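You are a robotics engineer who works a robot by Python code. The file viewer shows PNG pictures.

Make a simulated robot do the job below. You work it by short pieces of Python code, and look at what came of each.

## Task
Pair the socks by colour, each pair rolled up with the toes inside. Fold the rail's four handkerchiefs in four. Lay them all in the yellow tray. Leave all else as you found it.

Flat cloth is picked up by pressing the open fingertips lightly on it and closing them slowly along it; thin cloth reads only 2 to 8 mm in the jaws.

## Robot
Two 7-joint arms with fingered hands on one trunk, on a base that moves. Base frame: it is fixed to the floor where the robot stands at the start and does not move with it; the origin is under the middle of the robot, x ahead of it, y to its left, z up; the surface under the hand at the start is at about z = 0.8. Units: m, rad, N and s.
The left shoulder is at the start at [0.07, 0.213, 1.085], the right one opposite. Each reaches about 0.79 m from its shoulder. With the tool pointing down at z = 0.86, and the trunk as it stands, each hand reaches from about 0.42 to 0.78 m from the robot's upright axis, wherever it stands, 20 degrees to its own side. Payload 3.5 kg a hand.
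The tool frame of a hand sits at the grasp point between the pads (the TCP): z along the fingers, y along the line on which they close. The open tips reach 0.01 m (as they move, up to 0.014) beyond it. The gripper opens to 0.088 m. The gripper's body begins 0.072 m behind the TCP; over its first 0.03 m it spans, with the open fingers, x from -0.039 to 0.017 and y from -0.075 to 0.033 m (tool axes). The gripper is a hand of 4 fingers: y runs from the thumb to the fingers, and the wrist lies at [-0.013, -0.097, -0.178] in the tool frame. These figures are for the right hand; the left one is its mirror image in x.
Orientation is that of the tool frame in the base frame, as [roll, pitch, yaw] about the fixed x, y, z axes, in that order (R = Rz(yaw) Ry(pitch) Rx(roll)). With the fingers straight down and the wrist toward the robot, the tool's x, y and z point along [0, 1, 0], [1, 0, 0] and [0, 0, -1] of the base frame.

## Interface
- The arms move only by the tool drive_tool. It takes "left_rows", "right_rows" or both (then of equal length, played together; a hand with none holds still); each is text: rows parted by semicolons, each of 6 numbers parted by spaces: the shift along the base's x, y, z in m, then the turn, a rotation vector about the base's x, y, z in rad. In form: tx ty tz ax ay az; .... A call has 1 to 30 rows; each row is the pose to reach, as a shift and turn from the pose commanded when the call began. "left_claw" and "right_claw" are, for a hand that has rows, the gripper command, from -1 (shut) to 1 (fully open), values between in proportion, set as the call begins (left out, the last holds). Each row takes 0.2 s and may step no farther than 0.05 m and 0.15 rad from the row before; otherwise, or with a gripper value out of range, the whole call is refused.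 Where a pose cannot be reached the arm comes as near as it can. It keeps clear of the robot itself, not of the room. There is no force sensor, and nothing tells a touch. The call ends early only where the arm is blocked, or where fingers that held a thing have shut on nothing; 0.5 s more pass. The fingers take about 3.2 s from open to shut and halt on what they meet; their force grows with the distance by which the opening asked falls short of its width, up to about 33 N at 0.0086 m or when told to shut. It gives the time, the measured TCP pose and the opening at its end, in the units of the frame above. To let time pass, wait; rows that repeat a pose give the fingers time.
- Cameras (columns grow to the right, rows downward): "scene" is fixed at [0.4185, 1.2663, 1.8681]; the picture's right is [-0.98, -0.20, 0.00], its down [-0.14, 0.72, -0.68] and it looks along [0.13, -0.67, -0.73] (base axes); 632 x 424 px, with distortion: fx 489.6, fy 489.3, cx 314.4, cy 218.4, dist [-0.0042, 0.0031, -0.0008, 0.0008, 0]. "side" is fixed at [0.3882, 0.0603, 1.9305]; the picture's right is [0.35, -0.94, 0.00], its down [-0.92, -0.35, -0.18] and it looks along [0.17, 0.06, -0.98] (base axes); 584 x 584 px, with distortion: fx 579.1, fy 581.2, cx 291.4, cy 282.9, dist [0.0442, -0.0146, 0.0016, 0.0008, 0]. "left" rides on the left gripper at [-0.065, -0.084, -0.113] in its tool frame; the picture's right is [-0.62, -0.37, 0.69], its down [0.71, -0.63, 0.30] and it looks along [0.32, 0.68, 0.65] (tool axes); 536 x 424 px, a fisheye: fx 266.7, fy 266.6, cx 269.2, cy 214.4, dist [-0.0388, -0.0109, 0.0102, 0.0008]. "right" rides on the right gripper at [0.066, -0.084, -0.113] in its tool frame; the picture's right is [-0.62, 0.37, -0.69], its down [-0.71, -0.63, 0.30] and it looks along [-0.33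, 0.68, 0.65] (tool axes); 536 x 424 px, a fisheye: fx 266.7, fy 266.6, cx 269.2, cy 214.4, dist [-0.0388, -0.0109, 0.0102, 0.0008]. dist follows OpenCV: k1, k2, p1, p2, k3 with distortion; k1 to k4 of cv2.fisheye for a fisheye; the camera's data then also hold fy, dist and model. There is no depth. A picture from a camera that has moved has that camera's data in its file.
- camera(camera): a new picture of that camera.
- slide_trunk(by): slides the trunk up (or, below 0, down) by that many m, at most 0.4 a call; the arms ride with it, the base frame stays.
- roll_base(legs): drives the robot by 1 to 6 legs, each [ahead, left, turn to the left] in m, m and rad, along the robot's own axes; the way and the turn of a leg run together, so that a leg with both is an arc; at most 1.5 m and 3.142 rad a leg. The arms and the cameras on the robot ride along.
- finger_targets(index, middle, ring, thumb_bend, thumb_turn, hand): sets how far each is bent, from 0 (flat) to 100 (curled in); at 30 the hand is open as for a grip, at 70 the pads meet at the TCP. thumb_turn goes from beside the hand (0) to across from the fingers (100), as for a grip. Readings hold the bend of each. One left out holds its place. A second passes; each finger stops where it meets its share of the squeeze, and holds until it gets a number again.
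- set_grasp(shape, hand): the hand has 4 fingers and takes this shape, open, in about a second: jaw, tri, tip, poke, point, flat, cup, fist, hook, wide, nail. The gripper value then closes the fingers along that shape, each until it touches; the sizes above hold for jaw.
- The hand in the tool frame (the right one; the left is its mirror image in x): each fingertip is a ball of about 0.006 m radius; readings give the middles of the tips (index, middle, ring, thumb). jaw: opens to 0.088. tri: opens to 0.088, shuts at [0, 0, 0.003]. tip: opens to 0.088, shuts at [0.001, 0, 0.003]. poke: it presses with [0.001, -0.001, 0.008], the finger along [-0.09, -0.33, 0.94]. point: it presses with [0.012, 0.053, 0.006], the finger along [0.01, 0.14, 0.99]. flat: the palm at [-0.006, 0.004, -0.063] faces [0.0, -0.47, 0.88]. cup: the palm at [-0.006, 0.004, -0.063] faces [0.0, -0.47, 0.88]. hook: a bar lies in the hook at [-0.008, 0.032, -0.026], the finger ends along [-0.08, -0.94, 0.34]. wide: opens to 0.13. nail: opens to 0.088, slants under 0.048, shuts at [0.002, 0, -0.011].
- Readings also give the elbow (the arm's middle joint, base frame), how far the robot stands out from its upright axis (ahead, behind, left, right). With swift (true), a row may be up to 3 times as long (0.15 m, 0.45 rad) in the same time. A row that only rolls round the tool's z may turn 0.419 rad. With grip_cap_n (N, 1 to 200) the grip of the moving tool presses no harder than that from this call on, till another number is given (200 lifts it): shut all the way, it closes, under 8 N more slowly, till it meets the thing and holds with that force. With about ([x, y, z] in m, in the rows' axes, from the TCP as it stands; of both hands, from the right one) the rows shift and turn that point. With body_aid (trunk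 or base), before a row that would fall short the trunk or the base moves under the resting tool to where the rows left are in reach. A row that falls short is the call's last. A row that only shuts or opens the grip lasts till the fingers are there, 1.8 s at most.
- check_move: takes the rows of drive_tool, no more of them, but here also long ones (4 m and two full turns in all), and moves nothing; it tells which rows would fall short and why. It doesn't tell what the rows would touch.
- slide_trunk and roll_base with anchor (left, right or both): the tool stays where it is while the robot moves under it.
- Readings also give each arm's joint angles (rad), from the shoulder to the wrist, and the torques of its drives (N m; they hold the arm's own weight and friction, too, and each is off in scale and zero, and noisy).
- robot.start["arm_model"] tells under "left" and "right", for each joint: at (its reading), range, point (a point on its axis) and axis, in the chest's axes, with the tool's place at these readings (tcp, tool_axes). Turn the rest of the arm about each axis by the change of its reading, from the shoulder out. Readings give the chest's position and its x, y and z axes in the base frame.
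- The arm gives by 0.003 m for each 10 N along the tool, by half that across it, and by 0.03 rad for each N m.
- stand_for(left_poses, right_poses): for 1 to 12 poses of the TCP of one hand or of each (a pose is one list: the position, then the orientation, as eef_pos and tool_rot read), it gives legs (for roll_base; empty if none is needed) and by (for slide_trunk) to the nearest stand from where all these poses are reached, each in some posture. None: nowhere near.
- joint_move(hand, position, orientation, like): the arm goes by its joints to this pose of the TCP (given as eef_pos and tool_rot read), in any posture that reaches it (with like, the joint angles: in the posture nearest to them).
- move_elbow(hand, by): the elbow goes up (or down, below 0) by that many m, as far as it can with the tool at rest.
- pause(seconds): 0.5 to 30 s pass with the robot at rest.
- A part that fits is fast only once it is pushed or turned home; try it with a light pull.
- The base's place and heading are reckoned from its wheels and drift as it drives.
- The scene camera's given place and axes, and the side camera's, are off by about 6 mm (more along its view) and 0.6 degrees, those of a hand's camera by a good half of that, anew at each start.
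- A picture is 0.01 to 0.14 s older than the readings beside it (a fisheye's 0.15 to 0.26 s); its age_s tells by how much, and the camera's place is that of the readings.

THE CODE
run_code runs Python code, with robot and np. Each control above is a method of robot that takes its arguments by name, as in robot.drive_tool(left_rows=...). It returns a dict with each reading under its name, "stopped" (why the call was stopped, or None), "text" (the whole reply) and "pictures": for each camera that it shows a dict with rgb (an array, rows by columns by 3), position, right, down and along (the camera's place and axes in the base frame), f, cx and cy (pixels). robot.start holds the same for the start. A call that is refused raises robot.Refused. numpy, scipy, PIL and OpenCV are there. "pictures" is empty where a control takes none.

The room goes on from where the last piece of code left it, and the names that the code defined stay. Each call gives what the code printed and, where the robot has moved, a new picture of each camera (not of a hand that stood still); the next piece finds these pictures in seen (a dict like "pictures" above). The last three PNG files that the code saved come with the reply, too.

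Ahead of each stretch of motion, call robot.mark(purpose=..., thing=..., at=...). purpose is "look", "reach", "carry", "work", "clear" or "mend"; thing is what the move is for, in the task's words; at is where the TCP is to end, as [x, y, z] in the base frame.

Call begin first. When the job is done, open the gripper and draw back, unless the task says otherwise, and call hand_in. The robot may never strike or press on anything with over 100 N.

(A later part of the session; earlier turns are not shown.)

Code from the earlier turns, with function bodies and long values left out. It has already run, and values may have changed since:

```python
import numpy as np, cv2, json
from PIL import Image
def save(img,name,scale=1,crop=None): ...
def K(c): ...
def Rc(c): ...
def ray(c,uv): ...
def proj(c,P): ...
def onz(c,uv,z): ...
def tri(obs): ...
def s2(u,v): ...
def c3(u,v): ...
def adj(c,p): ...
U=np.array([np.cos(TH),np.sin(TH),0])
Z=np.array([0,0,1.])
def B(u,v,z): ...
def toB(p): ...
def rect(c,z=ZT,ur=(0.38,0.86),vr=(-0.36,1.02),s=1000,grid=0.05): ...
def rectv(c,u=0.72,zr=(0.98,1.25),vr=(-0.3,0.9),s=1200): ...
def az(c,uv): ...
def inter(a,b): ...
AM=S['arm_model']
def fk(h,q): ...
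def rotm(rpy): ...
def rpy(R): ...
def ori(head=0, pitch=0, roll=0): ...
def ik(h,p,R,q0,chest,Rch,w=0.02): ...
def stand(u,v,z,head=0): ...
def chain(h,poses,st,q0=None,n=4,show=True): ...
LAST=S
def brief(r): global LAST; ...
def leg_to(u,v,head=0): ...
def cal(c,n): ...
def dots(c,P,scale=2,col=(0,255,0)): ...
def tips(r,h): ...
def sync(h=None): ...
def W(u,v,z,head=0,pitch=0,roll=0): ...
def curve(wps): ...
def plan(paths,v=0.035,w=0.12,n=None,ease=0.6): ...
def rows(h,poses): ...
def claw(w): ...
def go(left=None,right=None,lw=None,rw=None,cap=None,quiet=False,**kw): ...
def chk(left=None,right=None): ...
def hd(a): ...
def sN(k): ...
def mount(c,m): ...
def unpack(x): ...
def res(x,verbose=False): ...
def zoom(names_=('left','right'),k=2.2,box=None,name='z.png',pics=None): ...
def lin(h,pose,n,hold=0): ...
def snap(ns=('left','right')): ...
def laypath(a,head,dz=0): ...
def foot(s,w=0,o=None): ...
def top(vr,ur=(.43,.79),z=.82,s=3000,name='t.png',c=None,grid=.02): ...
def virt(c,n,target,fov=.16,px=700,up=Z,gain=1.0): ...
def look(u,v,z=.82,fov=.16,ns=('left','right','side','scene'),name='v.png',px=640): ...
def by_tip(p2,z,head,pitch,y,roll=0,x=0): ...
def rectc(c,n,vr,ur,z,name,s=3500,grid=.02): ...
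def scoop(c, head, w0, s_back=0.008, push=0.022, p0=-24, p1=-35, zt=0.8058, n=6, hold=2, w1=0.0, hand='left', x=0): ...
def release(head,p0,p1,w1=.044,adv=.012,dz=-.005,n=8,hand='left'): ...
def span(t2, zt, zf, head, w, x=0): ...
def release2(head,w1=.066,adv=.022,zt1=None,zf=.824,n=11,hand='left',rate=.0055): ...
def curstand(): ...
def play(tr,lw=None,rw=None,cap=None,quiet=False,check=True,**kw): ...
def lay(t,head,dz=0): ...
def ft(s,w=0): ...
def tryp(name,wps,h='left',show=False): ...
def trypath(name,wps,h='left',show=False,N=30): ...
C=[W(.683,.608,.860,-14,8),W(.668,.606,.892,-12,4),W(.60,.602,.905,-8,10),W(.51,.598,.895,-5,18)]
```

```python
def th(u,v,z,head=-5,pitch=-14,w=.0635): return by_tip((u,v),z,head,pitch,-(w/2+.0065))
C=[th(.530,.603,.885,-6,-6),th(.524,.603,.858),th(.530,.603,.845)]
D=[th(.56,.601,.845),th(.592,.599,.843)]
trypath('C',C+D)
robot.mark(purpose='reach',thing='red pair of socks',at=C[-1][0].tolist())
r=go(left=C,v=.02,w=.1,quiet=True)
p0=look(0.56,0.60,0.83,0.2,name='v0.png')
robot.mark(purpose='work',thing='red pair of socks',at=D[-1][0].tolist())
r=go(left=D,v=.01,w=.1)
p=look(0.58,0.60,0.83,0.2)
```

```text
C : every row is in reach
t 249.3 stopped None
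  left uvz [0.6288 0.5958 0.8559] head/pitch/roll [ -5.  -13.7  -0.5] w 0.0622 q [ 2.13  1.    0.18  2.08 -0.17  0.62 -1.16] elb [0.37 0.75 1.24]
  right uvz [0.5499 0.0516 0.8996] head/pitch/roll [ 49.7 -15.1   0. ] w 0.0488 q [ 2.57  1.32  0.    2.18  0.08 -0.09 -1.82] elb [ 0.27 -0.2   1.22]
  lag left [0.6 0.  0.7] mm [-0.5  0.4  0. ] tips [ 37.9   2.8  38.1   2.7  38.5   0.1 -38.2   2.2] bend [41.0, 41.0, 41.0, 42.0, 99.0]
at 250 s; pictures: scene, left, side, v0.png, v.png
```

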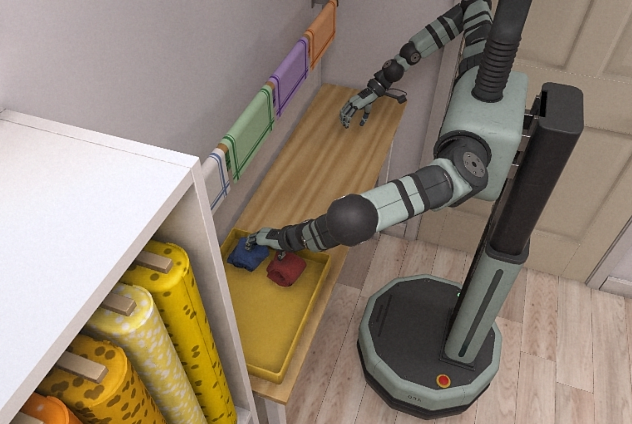

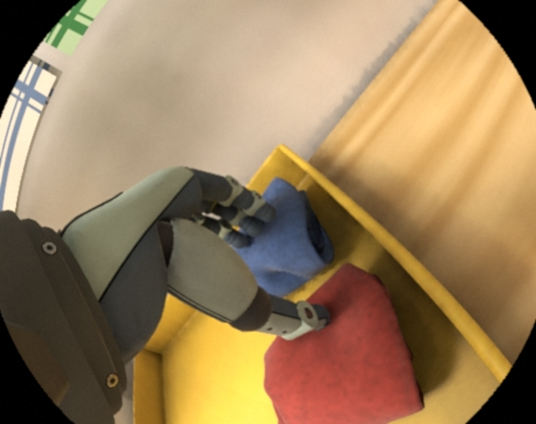

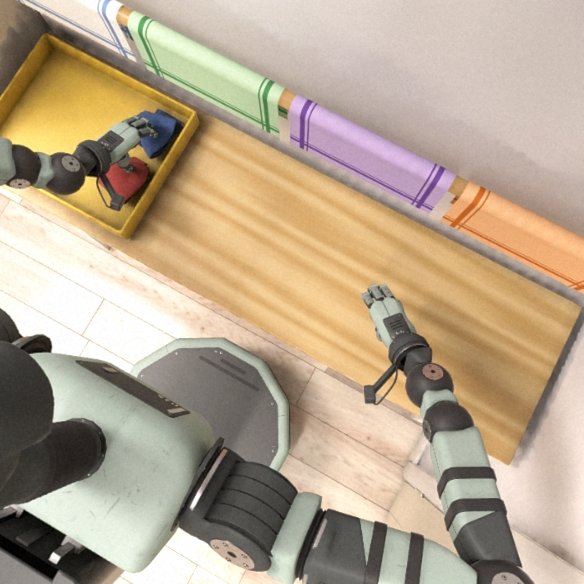

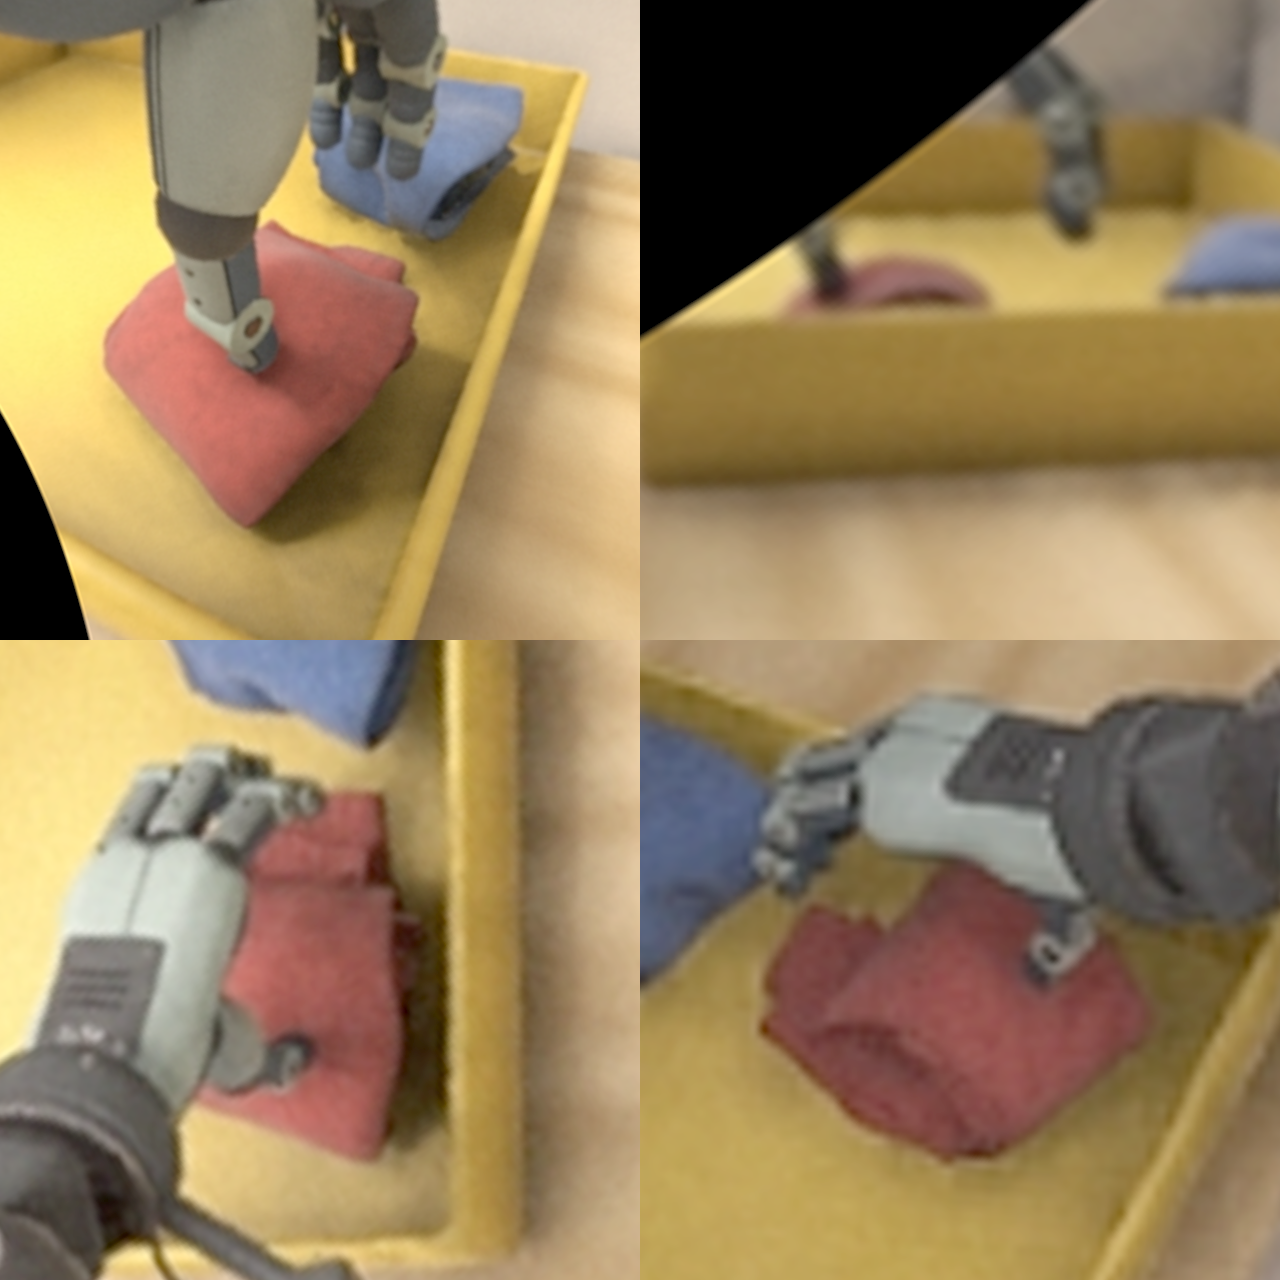

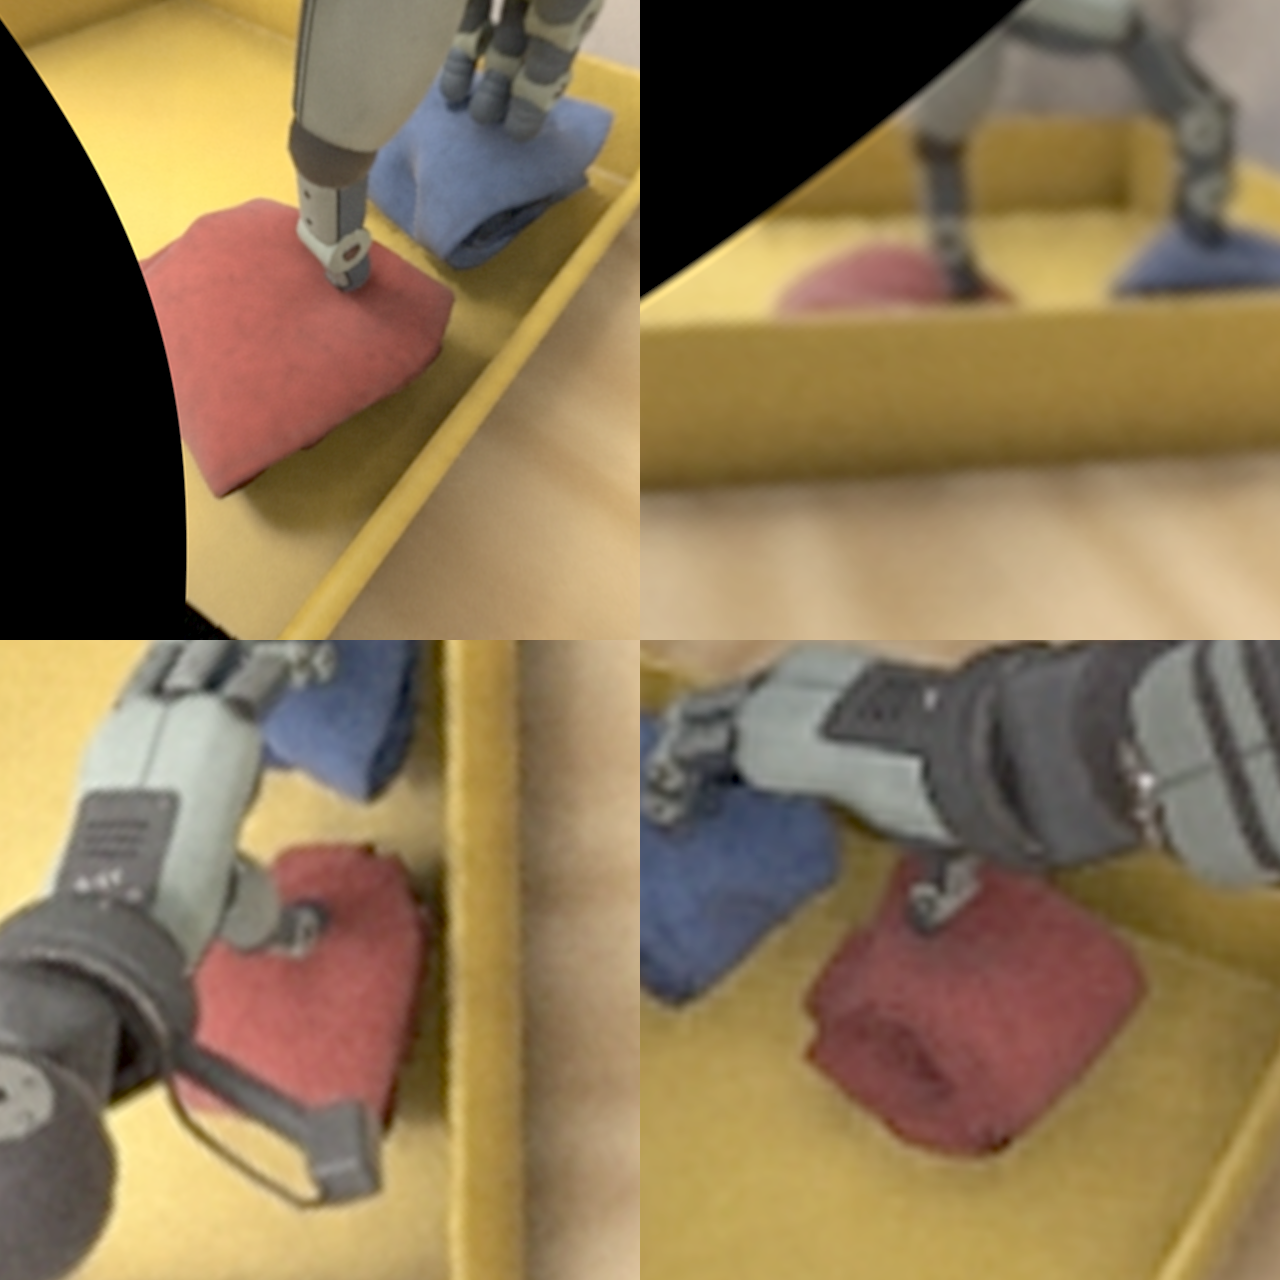

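```python
RAIL=np.array([.72,1.16])
def RP(v,h,pitch=-30,head=0,y=0,rail=None):
    rail=RAIL if rail is None else rail
    R=ori(head,pitch); return (B(rail[0],v,rail[1])-R@np.array([0,-y,h+.003]),R)
print(toB(np.array(LAST['chest position'])))
for name,vc in (('green',.452),('purple',.181)):
  for dz in (0,.1):
    st=curstand(); st=(st[0]+[0,0,dz],st[1])
    print(name,dz)
    chain('left',[W(.6,.6,.92,-5,-14),W(.6,vc+.095,1.1,-5,-25),RP(vc+.095,.04,-30,-5),RP(vc+.095,.004,-30,-5),W(.6,.395,1.1,-5,-30),W(.56,.395,.82,-5,-35)],st,LAST['left_joint angles'])
    chain('right',[W(.6,vc-.095,1.1,5,-25),RP(vc-.095,.04,-30,5),RP(vc-.095,.004,-30,5),W(.6,.205,1.1,5,-30),W(.56,.205,.82,5,-35)],st,LAST['right_joint angles'])
c=robot.camera(camera='side')['pictures']['side']
```

```text
[0.1423 0.2962 1.1746]
green 0
left [0.6  0.6  0.92] err 0.0000 [ 2.56  1.09 -0.02  2.28  0.05  0.6  -1.11] elbow [0.31 0.77 1.27] wrist [0.46 0.62 1.07]
left [0.6   0.547 1.1  ] err 0.0020 [ 2.82  1.21  0.66  2.48  0.93  0.49 -0.56] elbow [0.27 0.78 1.28] wrist [0.44 0.57 1.22]
left [0.699 0.549 1.197] err 0.0000 [ 2.73  0.97  0.77  2.05  0.75  0.3  -0.68] elbow [0.3  0.74 1.33] wrist [0.53 0.58 1.3 ]
left [0.717 0.547 1.166] err 0.0002 [ 2.63  0.96  0.74  2.03  0.66  0.37 -0.72] elbow [0.32 0.74 1.33] wrist [0.55 0.57 1.27]
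left [0.6   0.395 1.1  ] err 0.0059 [2.38 0.41 1.18 2.48 1.44 0.65 0.47] elbow [0.41 0.6  1.37] wrist [0.43 0.42 1.21]
left [0.56  0.395 0.82 ] err 0.0618 [ 1.65 -0.37  0.28  2.01  1.44  1.22  1.33] elbow [0.48 0.39 1.17] wrist [0.44 0.43 0.93]
right [0.6   0.357 1.1  ] err 0.0033 [ 2.71 -0.26  1.04  2.07  0.99  0.24  0.64] elbow [0.34 0.18 1.42] wrist [0.44 0.33 1.22]
right [0.699 0.355 1.197] err 0.0000 [ 2.68 -0.16  0.9   1.69  0.84  0.15  0.21] elbow [0.35 0.15 1.42] wrist [0.53 0.33 1.3 ]
right [0.717 0.357 1.166] err 0.0001 [ 2.6  -0.19  0.86  1.66  0.82  0.22  0.21] elbow [0.37 0.16 1.41] wrist [0.55 0.33 1.27]
right [0.6   0.205 1.1  ] err 0.0026 [2.52 0.29 1.03 2.48 1.27 0.64 0.53] elbow [0.39 0.02 1.4 ] wrist [0.43 0.18 1.21]
right [0.56  0.205 0.82 ] err 0.0612 [ 1.65 -0.37  0.31  2.    1.44  1.22  1.3 ] elbow [0.48 0.2  1.17] wrist [0.44 0.17 0.93]
green 0.1
left [0.6  0.6  0.92] err 0.0000 [ 1.96  1.03  0.16  2.08 -0.38  0.67 -1.33] elbow [0.37 0.76 1.31] wrist [0.46 0.62 1.07]
left [0.6   0.547 1.1  ] err 0.0010 [ 2.71  1.    0.03  2.48  0.06  0.81 -0.99] elbow [0.3  0.76 1.41] wrist [0.44 0.57 1.22]
left [0.699 0.549 1.197] err 0.0000 [ 2.75  0.75  0.22  2.17  0.2   0.53 -0.67] elbow [0.32 0.7  1.47] wrist [0.53 0.58 1.3 ]
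left [0.717 0.547 1.166] err 0.0000 [ 2.6   0.73  0.25  2.1   0.11  0.58 -0.72] elbow [0.35 0.7  1.45] wrist [0.55 0.57 1.27]
left [0.6   0.395 1.1  ] err 0.0002 [ 2.39 -0.27  0.58  2.48  1.2   0.97  1.13] elbow [0.42 0.41 1.46] wrist [0.43 0.42 1.21]
left [0.56  0.395 0.82 ] err 0.0475 [1.07 0.14 0.77 1.64 1.43 1.86 0.63] elbow [0.46 0.53 1.12] wrist [0.38 0.42 0.91]
right [0.6   0.357 1.1  ] err 0.0001 [ 2.32 -0.37  1.01  2.04  1.26  0.53  0.79] elbow [0.41 0.21 1.45] wrist [0.44 0.33 1.22]
right [0.699 0.355 1.197] err 0.0000 [ 2.39 -0.16  0.97  1.77  1.02  0.46  0.28] elbow [0.42 0.15 1.47] wrist [0.53 0.33 1.3 ]
right [0.717 0.357 1.166] err 0.0002 [ 2.3  -0.19  0.91  1.7   0.96  0.52  0.26] elbow [0.43 0.16 1.45] wrist [0.55 0.33 1.27]
right [0.6   0.205 1.1  ] err 0.0002 [ 2.31 -0.17  0.7   2.46  1.37  0.95  1.11] elbow [0.44 0.15 1.45] wrist [0.43 0.18 1.21]
right [0.56  0.205 0.82 ] err 0.0468 [1.07 0.12 0.78 1.62 1.43 1.86 0.61] elbow [0.46 0.07 1.11] wrist [0.38 0.18 0.91]
purple 0
left [0.6  0.6  0.92] err 0.0000 [ 2.56  1.09 -0.02  2.28  0.05  0.6  -1.11] elbow [0.31 0.77 1.27] wrist [0.46 0.62 1.07]
left [0.6   0.276 1.1  ] err 0.0002 [ 2.82 -0.22  0.92  2.21  0.84  0.3   0.66] elbow [0.32 0.42 1.44] wrist [0.44 0.3  1.22]
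left [0.699 0.278 1.197] err 0.0000 [ 2.77 -0.1   0.77  1.83  0.7   0.17  0.23] elbow [0.33 0.46 1.44] wrist [0.53 0.31 1.3 ]
left [0.717 0.276 1.166] err 0.0001 [ 2.68 -0.13  0.73  1.8   0.68  0.24  0.24] elbow [0.36 0.45 1.43] wrist [0.55 0.3  1.27]
left [0.6   0.395 1.1  ] err 0.0059 [2.38 0.41 1.18 2.48 1.44 0.65 0.47] elbow [0.41 0.6  1.37] wrist [0.43 0.42 1.21]
left [0.56  0.395 0.82 ] err 0.0618 [ 1.65 -0.37  0.28  2.01  1.44  1.22  1.33] elbow [0.48 0.39 1.17] wrist [0.44 0.43 0.93]
right [0.6   0.086 1.1  ] err 0.0088 [ 2.94  0.71  0.37  2.48  0.57  0.52 -0.31] elbow [ 0.28 -0.1   1.39] wrist [0.45 0.06 1.22]
right [0.699 0.084 1.197] err 0.0000 [ 2.87  0.66  0.5   2.09  0.53  0.29 -0.43] elbow [ 0.3  -0.09  1.4 ] wrist [0.53 0.06 1.3 ]
right [0.717 0.086 1.166] err 0.0002 [ 2.76  0.64  0.49  2.06  0.47  0.37 -0.46] elbow [ 0.32 -0.08  1.39] wrist [0.55 0.06 1.27]
right [0.6   0.205 1.1  ] err 0.0027 [2.54 0.28 1.01 2.48 1.24 0.64 0.53] elbow [0.38 0.03 1.41] wrist [0.43 0.18 1.21]
right [0.56  0.205 0.82 ] err 0.0612 [ 1.65 -0.37  0.31  2.    1.44  1.22  1.3 ] elbow [0.48 0.2  1.17] wrist [0.44 0.17 0.93]
purple 0.1
left [0.6  0.6  0.92] err 0.0000 [ 1.96  1.03  0.16  2.08 -0.38  0.67 -1.33] elbow [0.37 0.76 1.31] wrist [0.46 0.62 1.07]
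left [0.6   0.276 1.1  ] err 0.0002 [ 2.23 -0.21  1.03  2.17  1.39  0.64  0.81] elbow [0.44 0.42 1.44] wrist [0.44 0.3  1.22]
left [0.699 0.278 1.197] err 0.0001 [2.31 0.04 1.06 1.88 1.1  0.59 0.19] elbow [0.44 0.5  1.46] wrist [0.53 0.31 1.3 ]
left [0.717 0.276 1.166] err 0.0002 [2.23 0.02 1.   1.81 1.03 0.65 0.14] elbow [0.45 0.49 1.44] wrist [0.55 0.3  1.27]
left [0.6   0.395 1.1  ] err 0.0002 [ 2.27 -0.11  0.71  2.48  1.44  0.98  1.11] elbow [0.45 0.46 1.45] wrist [0.43 0.42 1.21]
left [0.56  0.395 0.82 ] err 0.0475 [1.07 0.14 0.77 1.64 1.43 1.86 0.63] elbow [0.46 0.53 1.12] wrist [0.38 0.42 0.91]
right [0.6   0.086 1.1  ] err 0.0077 [ 2.29  1.06  0.69  2.48  0.6   0.93 -0.68] elbow [ 0.34 -0.17  1.36] wrist [0.45 0.06 1.22]
right [0.699 0.084 1.197] err 0.0001 [ 2.42  0.93  0.81  2.18  0.64  0.64 -0.64] elbow [ 0.35 -0.14  1.41] wrist [0.53 0.06 1.3 ]
right [0.717 0.086 1.166] err 0.0000 [ 2.31  0.9   0.79  2.12  0.51  0.69 -0.73] elbow [ 0.37 -0.14  1.39] wrist [0.55 0.06 1.27]
right [0.6   0.205 1.1  ] err 0.0001 [ 2.28 -0.13  0.73  2.46  1.44  0.95  1.11] elbow [0.44 0.14 1.45] wrist [0.43 0.18 1.21]
right [0.56  0.205 0.82 ] err 0.0468 [1.07 0.12 0.78 1.62 1.43 1.86 0.61] elbow [0.46 0.07 1.11] wrist [0.38 0.18 0.91]
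at 253 s; pictures: none, as the robot has not moved
```

```python
def ev(h,poses,st,q0,n=4,show=False):
    out=chain(h,poses,st,q0,n=n,show=show)
    lo,hi=np.array(AM[h]['range']).T
    Q=np.array([o[0] for o in out]); mg=np.minimum(Q-lo,hi-Q)
    E=np.array([o[2][3] for o in out])
    return 'err %.3f margin %s elbow v %.2f..%.2f z %.2f..%.2f u<%.2f'%(max(o[1] for o in out),np.round(mg.min(1),2),E[:,1].min(),E[:,1].max(),E[:,2].min(),E[:,2].max(),E[:,0].max()),Q[-1]
for ub in (.0,.04,.08):
  for zc in (1.10,1.173):
    vb=.33; st=stand(ub,vb,zc); ql=LAST['left_joint angles'];qr=LAST['right_joint angles']
    print('---',ub,zc)
    for vc in (.452,.181):
        s=.33 if vc>.3 else .28
        L=[W(.6,vc+.095,1.1,-5,-25),RP(vc+.095,.04,-30,-5),RP(vc+.095,.004,-30,-5),W(.63,vc+.095,1.2,-5,-30),W(.63,s+.095,1.05,-5,-30),W(.71,s+.095,.93,-5,-30),W(.57,s+.095,.82,-5,-35),W(.6,s+.05,.88,-40,-15),W(.635,s,.811,-90,0),W(.635,s,.96,-90,0),W(.66,.6,.98,-40,-10),W(.73,.77,.93,0,-25),W(.59,.77,.825,0,-30)]
        Rr=[W(.6,vc-.095,1.1,5,-25),RP(vc-.095,.04,-30,5),RP(vc-.095,.004,-30,5),W(.63,vc-.095,1.2,5,-30),W(.63,s-.095,1.05,5,-30),W(.71,s-.095,.93,5,-30),W(.57,s-.095,.82,5,-35)]
        t,ql=ev('left',L,st,ql,n=3);print('L',t); t,qr=ev('right',Rr,st,qr,n=3);print('R',t)
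```

```text
--- 0.0 1.1
L err 0.104 margin [0.26 0.43 0.52 0.22 0.51 0.55 0.56 0.3  0.16 0.16 0.03 0.03 0.03] elbow v 0.48..0.73 z 1.04..1.33 u<0.36
R err 0.000 margin [0.36 0.21 0.19 0.33 0.53 0.56 0.58] elbow v 0.05..0.20 z 1.17..1.34 u<0.35
L err 0.151 margin [0.04 0.2  0.19 0.17 0.3  0.74 0.66 0.85 0.23 0.2  0.82 0.85 0.95] elbow v 0.45..0.81 z 1.03..1.25 u<0.36
R err 0.000 margin [0.18 0.38 0.47 0.15 0.42 0.6  0.56] elbow v -0.03..0.08 z 1.19..1.35 u<0.35
--- 0.0 1.173
L err 0.085 margin [0.41 0.51 0.61 0.32 0.67 0.53 0.49 0.23 0.32 0.16 0.03 0.03 0.03] elbow v 0.48..0.71 z 1.06..1.39 u<0.36
R err 0.000 margin [0.37 0.29 0.27 0.39 0.69 0.55 0.5 ] elbow v 0.05..0.18 z 1.18..1.39 u<0.36
L err 0.167 margin [0.12 0.35 0.33 0.19 0.52 0.69 0.65 0.74 0.04 0.11 0.03 0.03 0.03] elbow v 0.47..0.71 z 1.06..1.29 u<0.36
R err 0.000 margin [0.3  0.43 0.53 0.2  0.56 0.53 0.45] elbow v -0.01..0.11 z 1.20..1.42 u<0.36
--- 0.04 1.1
L err 0.000 margin [0.14 0.3  0.38 0.09 0.41 0.56 0.46 0.13 0.31 0.35 0.27 0.7  0.33] elbow v 0.47..0.71 z 1.06..1.34 u<0.40
R err 0.000 margin [0.34 0.27 0.26 0.27 0.42 0.56 0.47] elbow v 0.06..0.18 z 1.16..1.36 u<0.39
L err 0.000 margin [0.03 0.03 0.03 0.09 0.21 0.14 0.11 0.06 0.22 0.25 0.19 0.66 0.29] elbow v 0.42..0.66 z 1.05..1.36 u<0.40
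R err 0.000 margin [0.04 0.23 0.32 0.03 0.35 0.66 0.42] elbow v -0.03..0.09 z 1.20..1.35 u<0.39
--- 0.04 1.173
L err 0.000 margin [0.3  0.39 0.49 0.19 0.52 0.54 0.47 0.03 0.22 0.32 0.12 0.64 0.39] elbow v 0.44..0.72 z 1.08..1.39 u<0.40
R err 0.000 margin [0.35 0.33 0.31 0.39 0.52 0.55 0.47] elbow v 0.06..0.17 z 1.19..1.41 u<0.40
L err 0.002 margin [0.03 0.06 0.04 0.09 0.17 0.12 0.21 0.03 0.16 0.35 0.93 1.06 0.93] elbow v 0.42..0.81 z 1.08..1.42 u<0.40
R err 0.000 margin [0.18 0.27 0.37 0.05 0.41 0.38 0.36] elbow v 0.04..0.13 z 1.20..1.45 u<0.40
--- 0.08 1.1
L err 0.000 margin [0.04 0.19 0.28 0.03 0.38 0.63 0.35 0.05 0.17 0.21 0.38 0.76 0.25] elbow v 0.45..0.73 z 1.12..1.33 u<0.44
R err 0.000 margin [0.21 0.3  0.28 0.14 0.3  0.53 0.36] elbow v 0.03..0.17 z 1.10..1.37 u<0.43
L err 0.013 margin [0.03 0.08 0.05 0.03 0.21 0.19 0.03 0.06 0.14 0.19 0.5  0.77 0.33] elbow v 0.42..0.73 z 1.13..1.37 u<0.43
R err 0.000 margin [0.35 0.45 0.53 0.3  0.34 0.67 0.25] elbow v -0.13..0.16 z 1.18..1.27 u<0.43
--- 0.08 1.173
L err 0.000 margin [0.18 0.26 0.36 0.06 0.35 0.51 0.48 0.03 0.19 0.12 0.29 0.75 0.18] elbow v 0.44..0.73 z 1.14..1.40 u<0.44
R err 0.000 margin [0.29 0.33 0.31 0.28 0.35 0.5  0.48] elbow v 0.08..0.17 z 1.17..1.43 u<0.44
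L err 0.000 margin [0.03 0.08 0.06 0.1  0.14 0.08 0.03 0.03 0.15 0.1  0.38 0.8  0.22] elbow v 0.42..0.71 z 1.10..1.43 u<0.44
R err 0.000 margin [0.11 0.16 0.27 0.04 0.03 0.08 0.43] elbow v 0.08..0.22 z 1.19..1.45 u<0.44
at 253 s; pictures: none, as the robot has not moved
```

```python
C=[W(.629,.596,.885,-5,-15),W(.635,.585,.935,-5,-20)]
robot.mark(purpose='clear',thing='red pair of socks',at=C[-1][0].tolist())
r=go(left=C,v=.025,w=.1,quiet=True)
print(leg_to(.04,.32,0))
robot.mark(purpose='reach',thing='green handkerchief',at=RP(.547,.004)[0].tolist())
r=robot.roll_base(legs=[leg_to(.04,.32,0)]); brief(r); sync(); print(toB(np.array(LAST['chest position'])))
p=look(0.62,0.60,0.83,0.28)
```

```text
[-0.10064874782485139, 0.023445467563780513, 0.0016283305884592925]
t 256.5 stopped None
  left uvz [0.5354 0.61   0.9353] head/pitch/roll [ -4.8 -19.8  -0.2] w 0.0622 q [ 2.44  1.06  0.12  2.23 -0.03  0.66 -1.13] elb [0.23 0.79 1.27]
  right uvz [0.4504 0.0758 0.8996] head/pitch/roll [ 49.8 -15.1   0. ] w 0.0488 q [ 2.57  1.32  0.    2.18  0.08 -0.09 -1.82] elb [ 0.17 -0.18  1.22]
[0.0418 0.3201 1.1742]
at 256 s; pictures: scene, right, left, side, v.png
```

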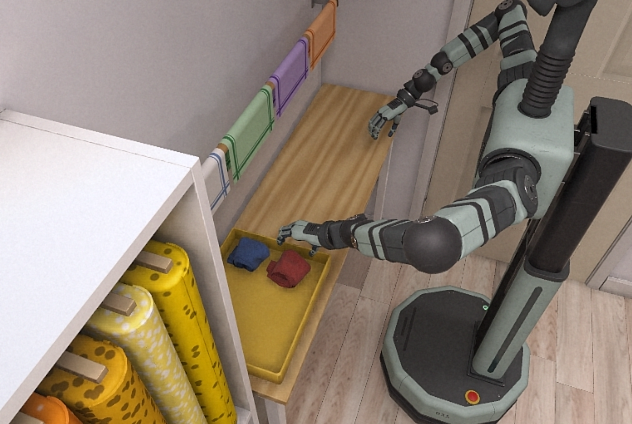

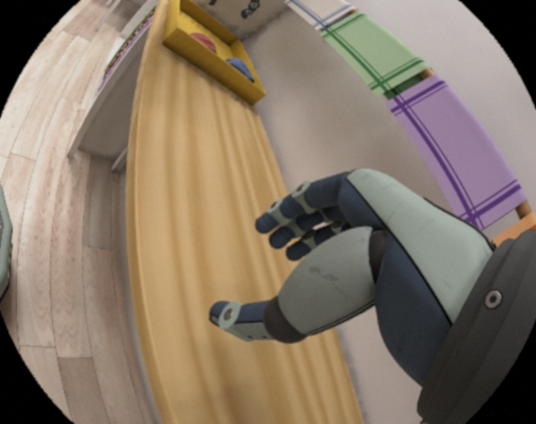

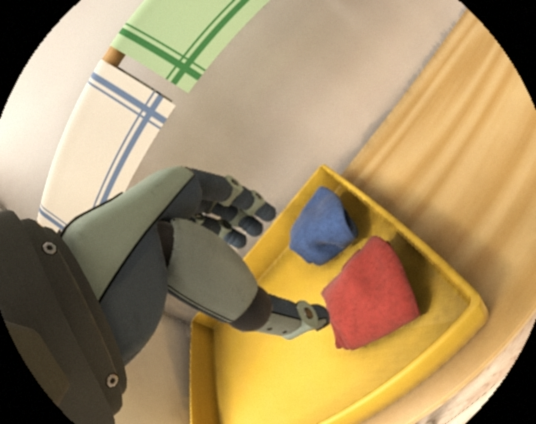

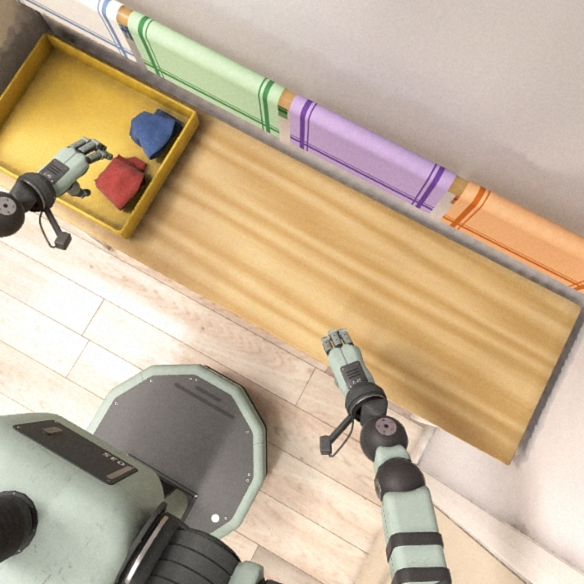

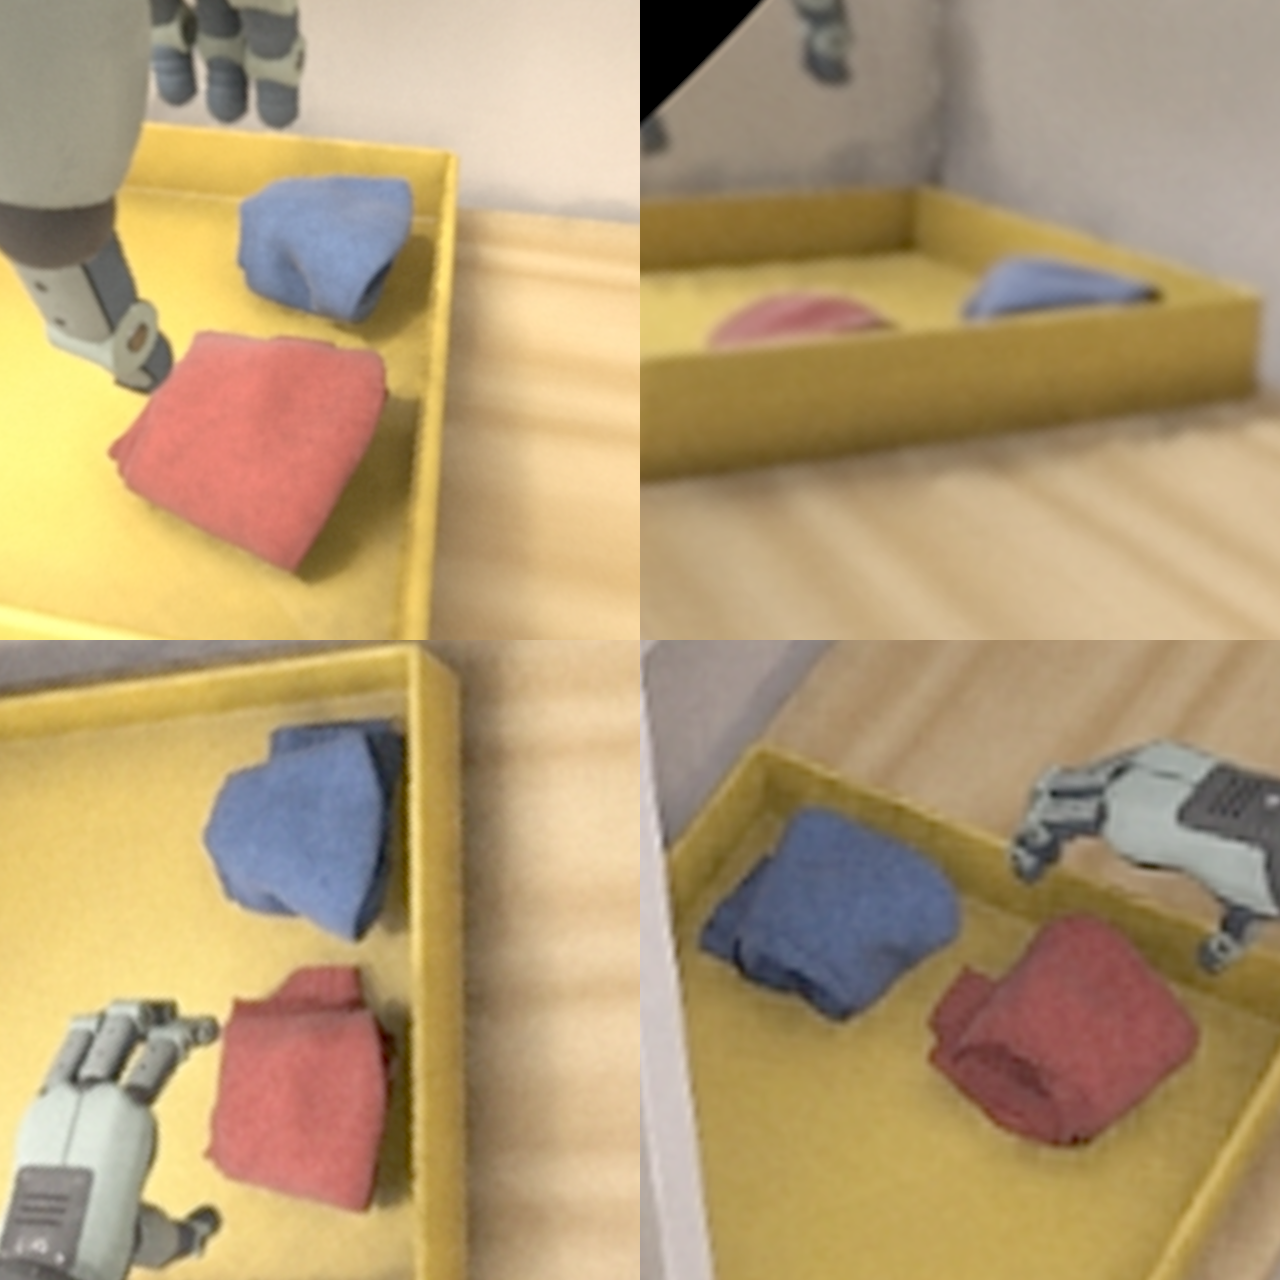

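```python
vc=.452
L=[W(.58,.575,1.08,-5,-25),W(.65,vc+.097,1.19,-5,-30),RP(vc+.095,.042,-30,-5)]
Rr=[W(.55,.22,1.07,28,-22),W(.645,vc-.11,1.19,8,-29),RP(vc-.095,.042,-30,5)]
robot.mark(purpose='reach',thing='green handkerchief',at=RP(.547,.004)[0].tolist())
r=go(left=L,right=Rr,lw=.042,rw=.042,v=.04,w=.12)
p=snap(('left','right','side','scene'))
ims=[virt(p['left'],'left',B(.715,.56,1.15),.16,640,up=Z,gain=1.2),virt(p['right'],'right',B(.715,.345,1.15),.16,640,up=Z,gain=1.2),virt(p['side'],'side',B(.715,.452,1.16),.36,640,up=U,gain=1.2),virt(p['scene'],'scene',B(.715,.452,1.16),.36,640,up=Z,gain=1.2)]
Image.fromarray(np.vstack([np.hstack(ims[:2]),np.hstack(ims[2:])])).save('v.png')
```

```text
t 261.3 stopped None
  left uvz [0.6977 0.5485 1.1986] head/pitch/roll [ -5.1 -30.1  -0.1] w 0.0422 q [ 2.64  0.52  0.46  1.67  0.34  0.15 -0.53] elb [0.26 0.67 1.39]
  right uvz [0.6981 0.3538 1.1983] head/pitch/roll [  5.  -29.9  -0.2] w 0.0416 q [ 2.46 -0.12  0.79  1.35  0.71  0.11 -0.09] elb [0.31 0.16 1.39]
  lag left [ 0.1 -0.5 -0.4] mm [-0.1 -0.1 -0.1] tips [ 27.5   3.4  26.5   3.9  26.7  -0.9 -27.4   1.6] bend [51.0, 51.0, 51.0, 50.0, 100.0]
  lag right [ 0.5 -1.2 -0.7] mm [-0.2  0.1  0. ] tips [ 26.9   3.3  27.1   3.4  28.6   0.8 -27.5   2.7] bend [51.0, 51.0, 50.0, 51.0, 100.0]
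at 261 s; pictures: scene, right, left, side, v.png
```

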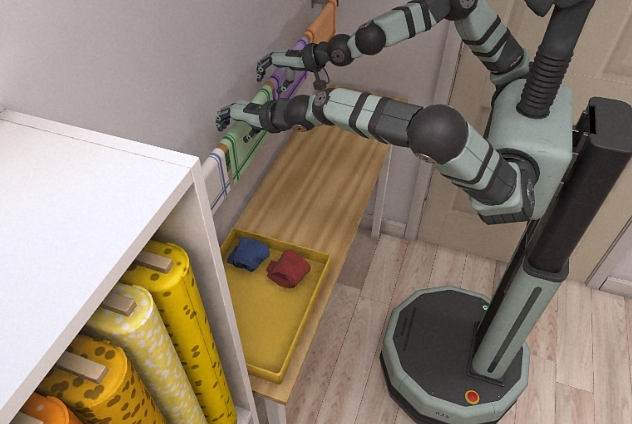

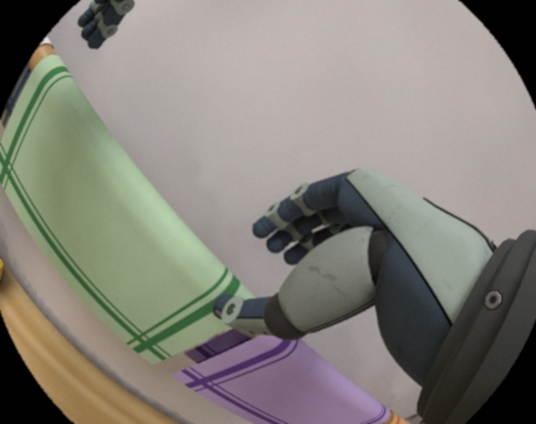

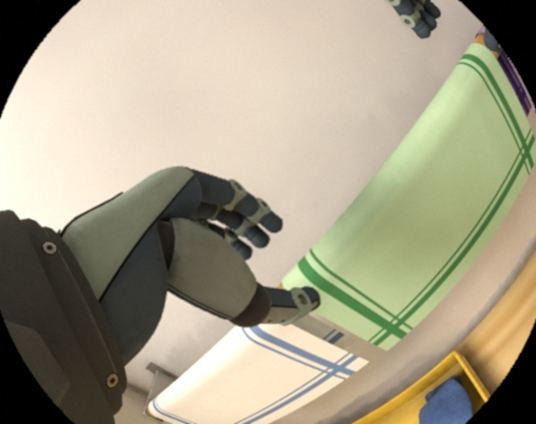

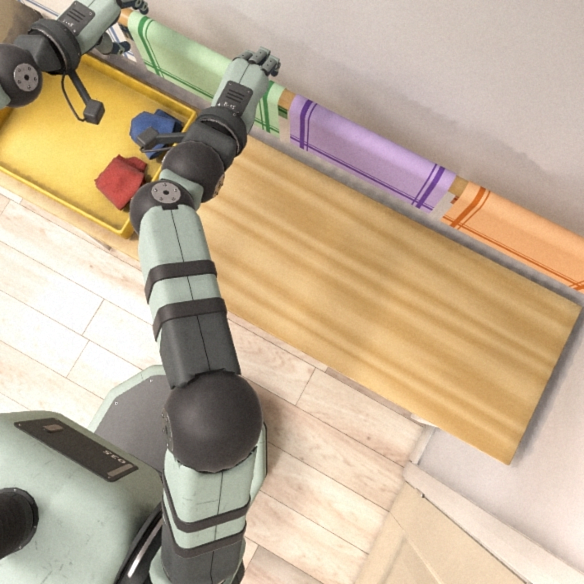

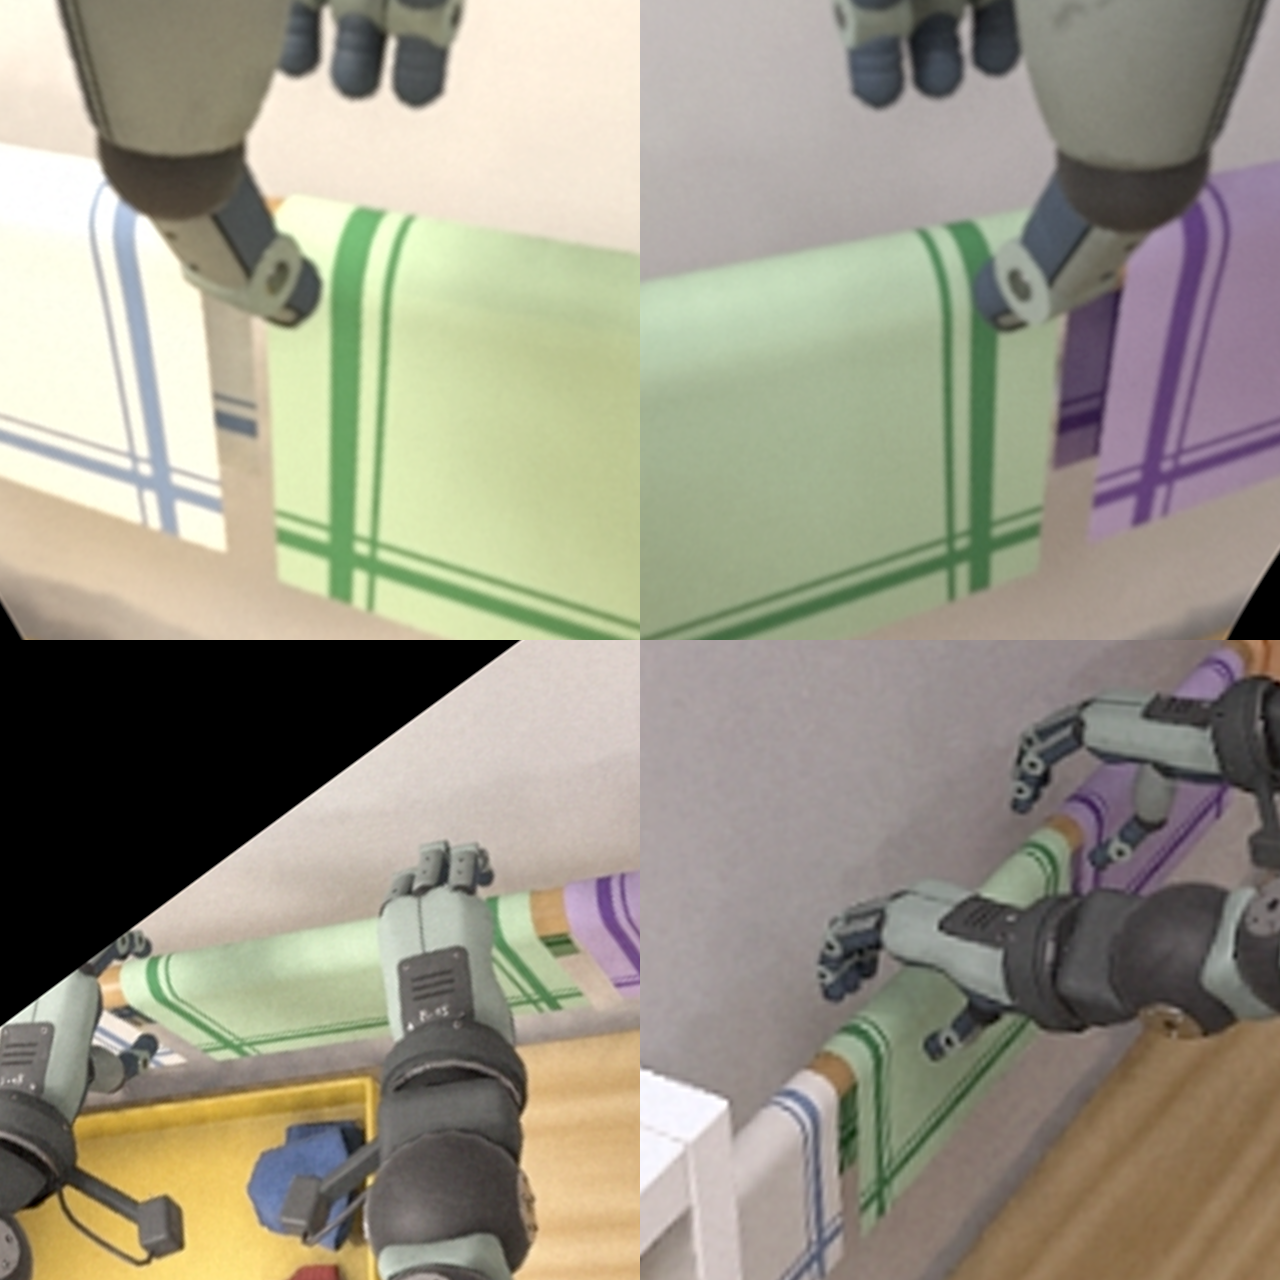

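```python
def vproj(c,n,target,P,fov,px,up):
    c=cal(c,n);a=target-c['position'];d=np.linalg.norm(a);a/=d
    rr=np.cross(a,up);rr/=np.linalg.norm(rr);dn=np.cross(a,rr)
    Q=np.atleast_2d(P)-c['position'];Q=Q*(d/(Q@a))[:,None]
    return np.c_[(Q@rr/fov+.5)*px,(Q@dn/fov+.5)*px]
def vray(c,n,target,xy,fov,px,up):
    c=cal(c,n);a=target-c['position'];d=np.linalg.norm(a);a/=d
    rr=np.cross(a,up);rr/=np.linalg.norm(rr);dn=np.cross(a,rr)
    P=target+(xy[0]/px-.5)*fov*rr+(xy[1]/px-.5)*fov*dn; d=P-c['position']
    return c['position'],d/np.linalg.norm(d)
def profile(v,rail,r=.012,zf=1.047,zb=1.06):
    a=np.linspace(0,np.pi,16)
    pts=[B(rail[0]-r,v,zf)]+[B(rail[0]-r*np.cos(t),v,rail[1]+r*np.sin(t)) for t in a]+[B(rail[0]+r,v,zb)]
    return np.array(pts)
def railview(p,views,vs,rail,r=.012,name='v.png',px=640,extra=None,zf=1.047,zb=1.06):
    ims=[]
    for n,v,z,fov in views:
        T=B(rail[0],v,z);up=U if n=='side' else Z
        im=virt(p[n],n,T,fov,px,up=up,gain=1.0).copy()
        for vv in vs:
            q=vproj(p[n],n,T,profile(vv,rail,r,zf,zb),fov,px,up); cv2.polylines(im,[np.round(q*16).astype(np.int32)],False,(255,0,0),1,cv2.LINE_AA,4)
        if extra is not None:
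            for q in vproj(p[n],n,T,extra,fov,px,up):
                if abs(q).max()<5000: cv2.circle(im,tuple(np.round(q).astype(int)),3,(255,255,0),-1)
        ims.append(im)
    k=3 if len(ims)==6 else 2
    Image.fromarray(np.vstack([np.hstack(ims[i:i+k]) for i in range(0,len(ims),k)])).save(name)
TP=np.vstack([tips(LAST,'left'),tips(LAST,'right')])
railview(p,[('left',.565,1.13,.2),('right',.34,1.13,.2),('side',.32,1.14,.16),('right',.565,1.13,.2),('left',.34,1.13,.2),('scene',.57,1.13,.2)],[.578,.327,.597,.306],RAIL,extra=TP,px=600)
```

```text
at 261 s; pictures: v.png
```

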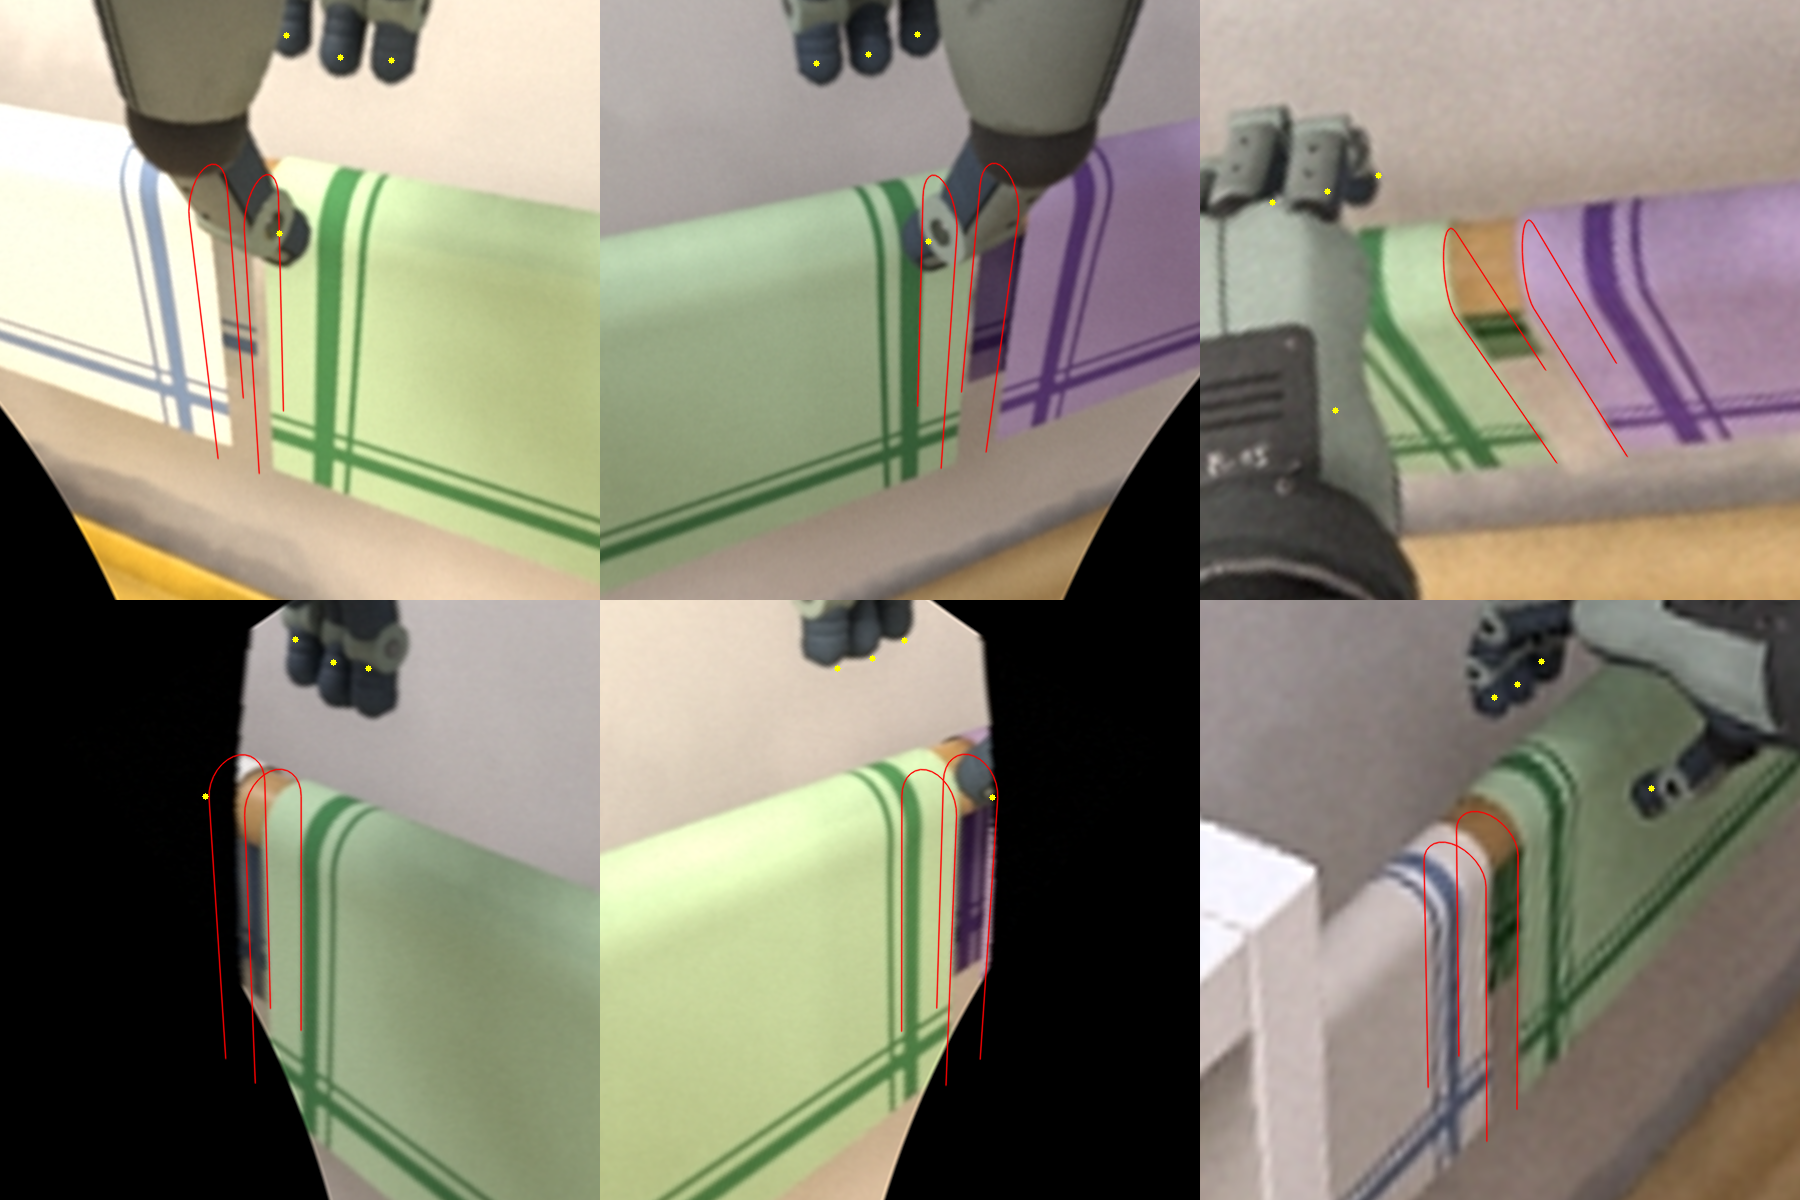

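```python
railview(p,[('side',.575,1.17,.12),('scene',.565,1.18,.12),('side',.335,1.17,.12),('scene',.335,1.18,.12)],[.578,.327,.597,.306],RAIL,extra=TP,px=800)
for n in ('side','scene','left','right'): print(n,toB(cal(p[n],n)['position']))
```

```text
side [0.3704 0.1174 1.9294]
scene [0.237  1.313  1.8656]
left [0.5661 0.4985 1.2546]
right [0.5734 0.4022 1.2551]
at 261 s; pictures: v.png
```

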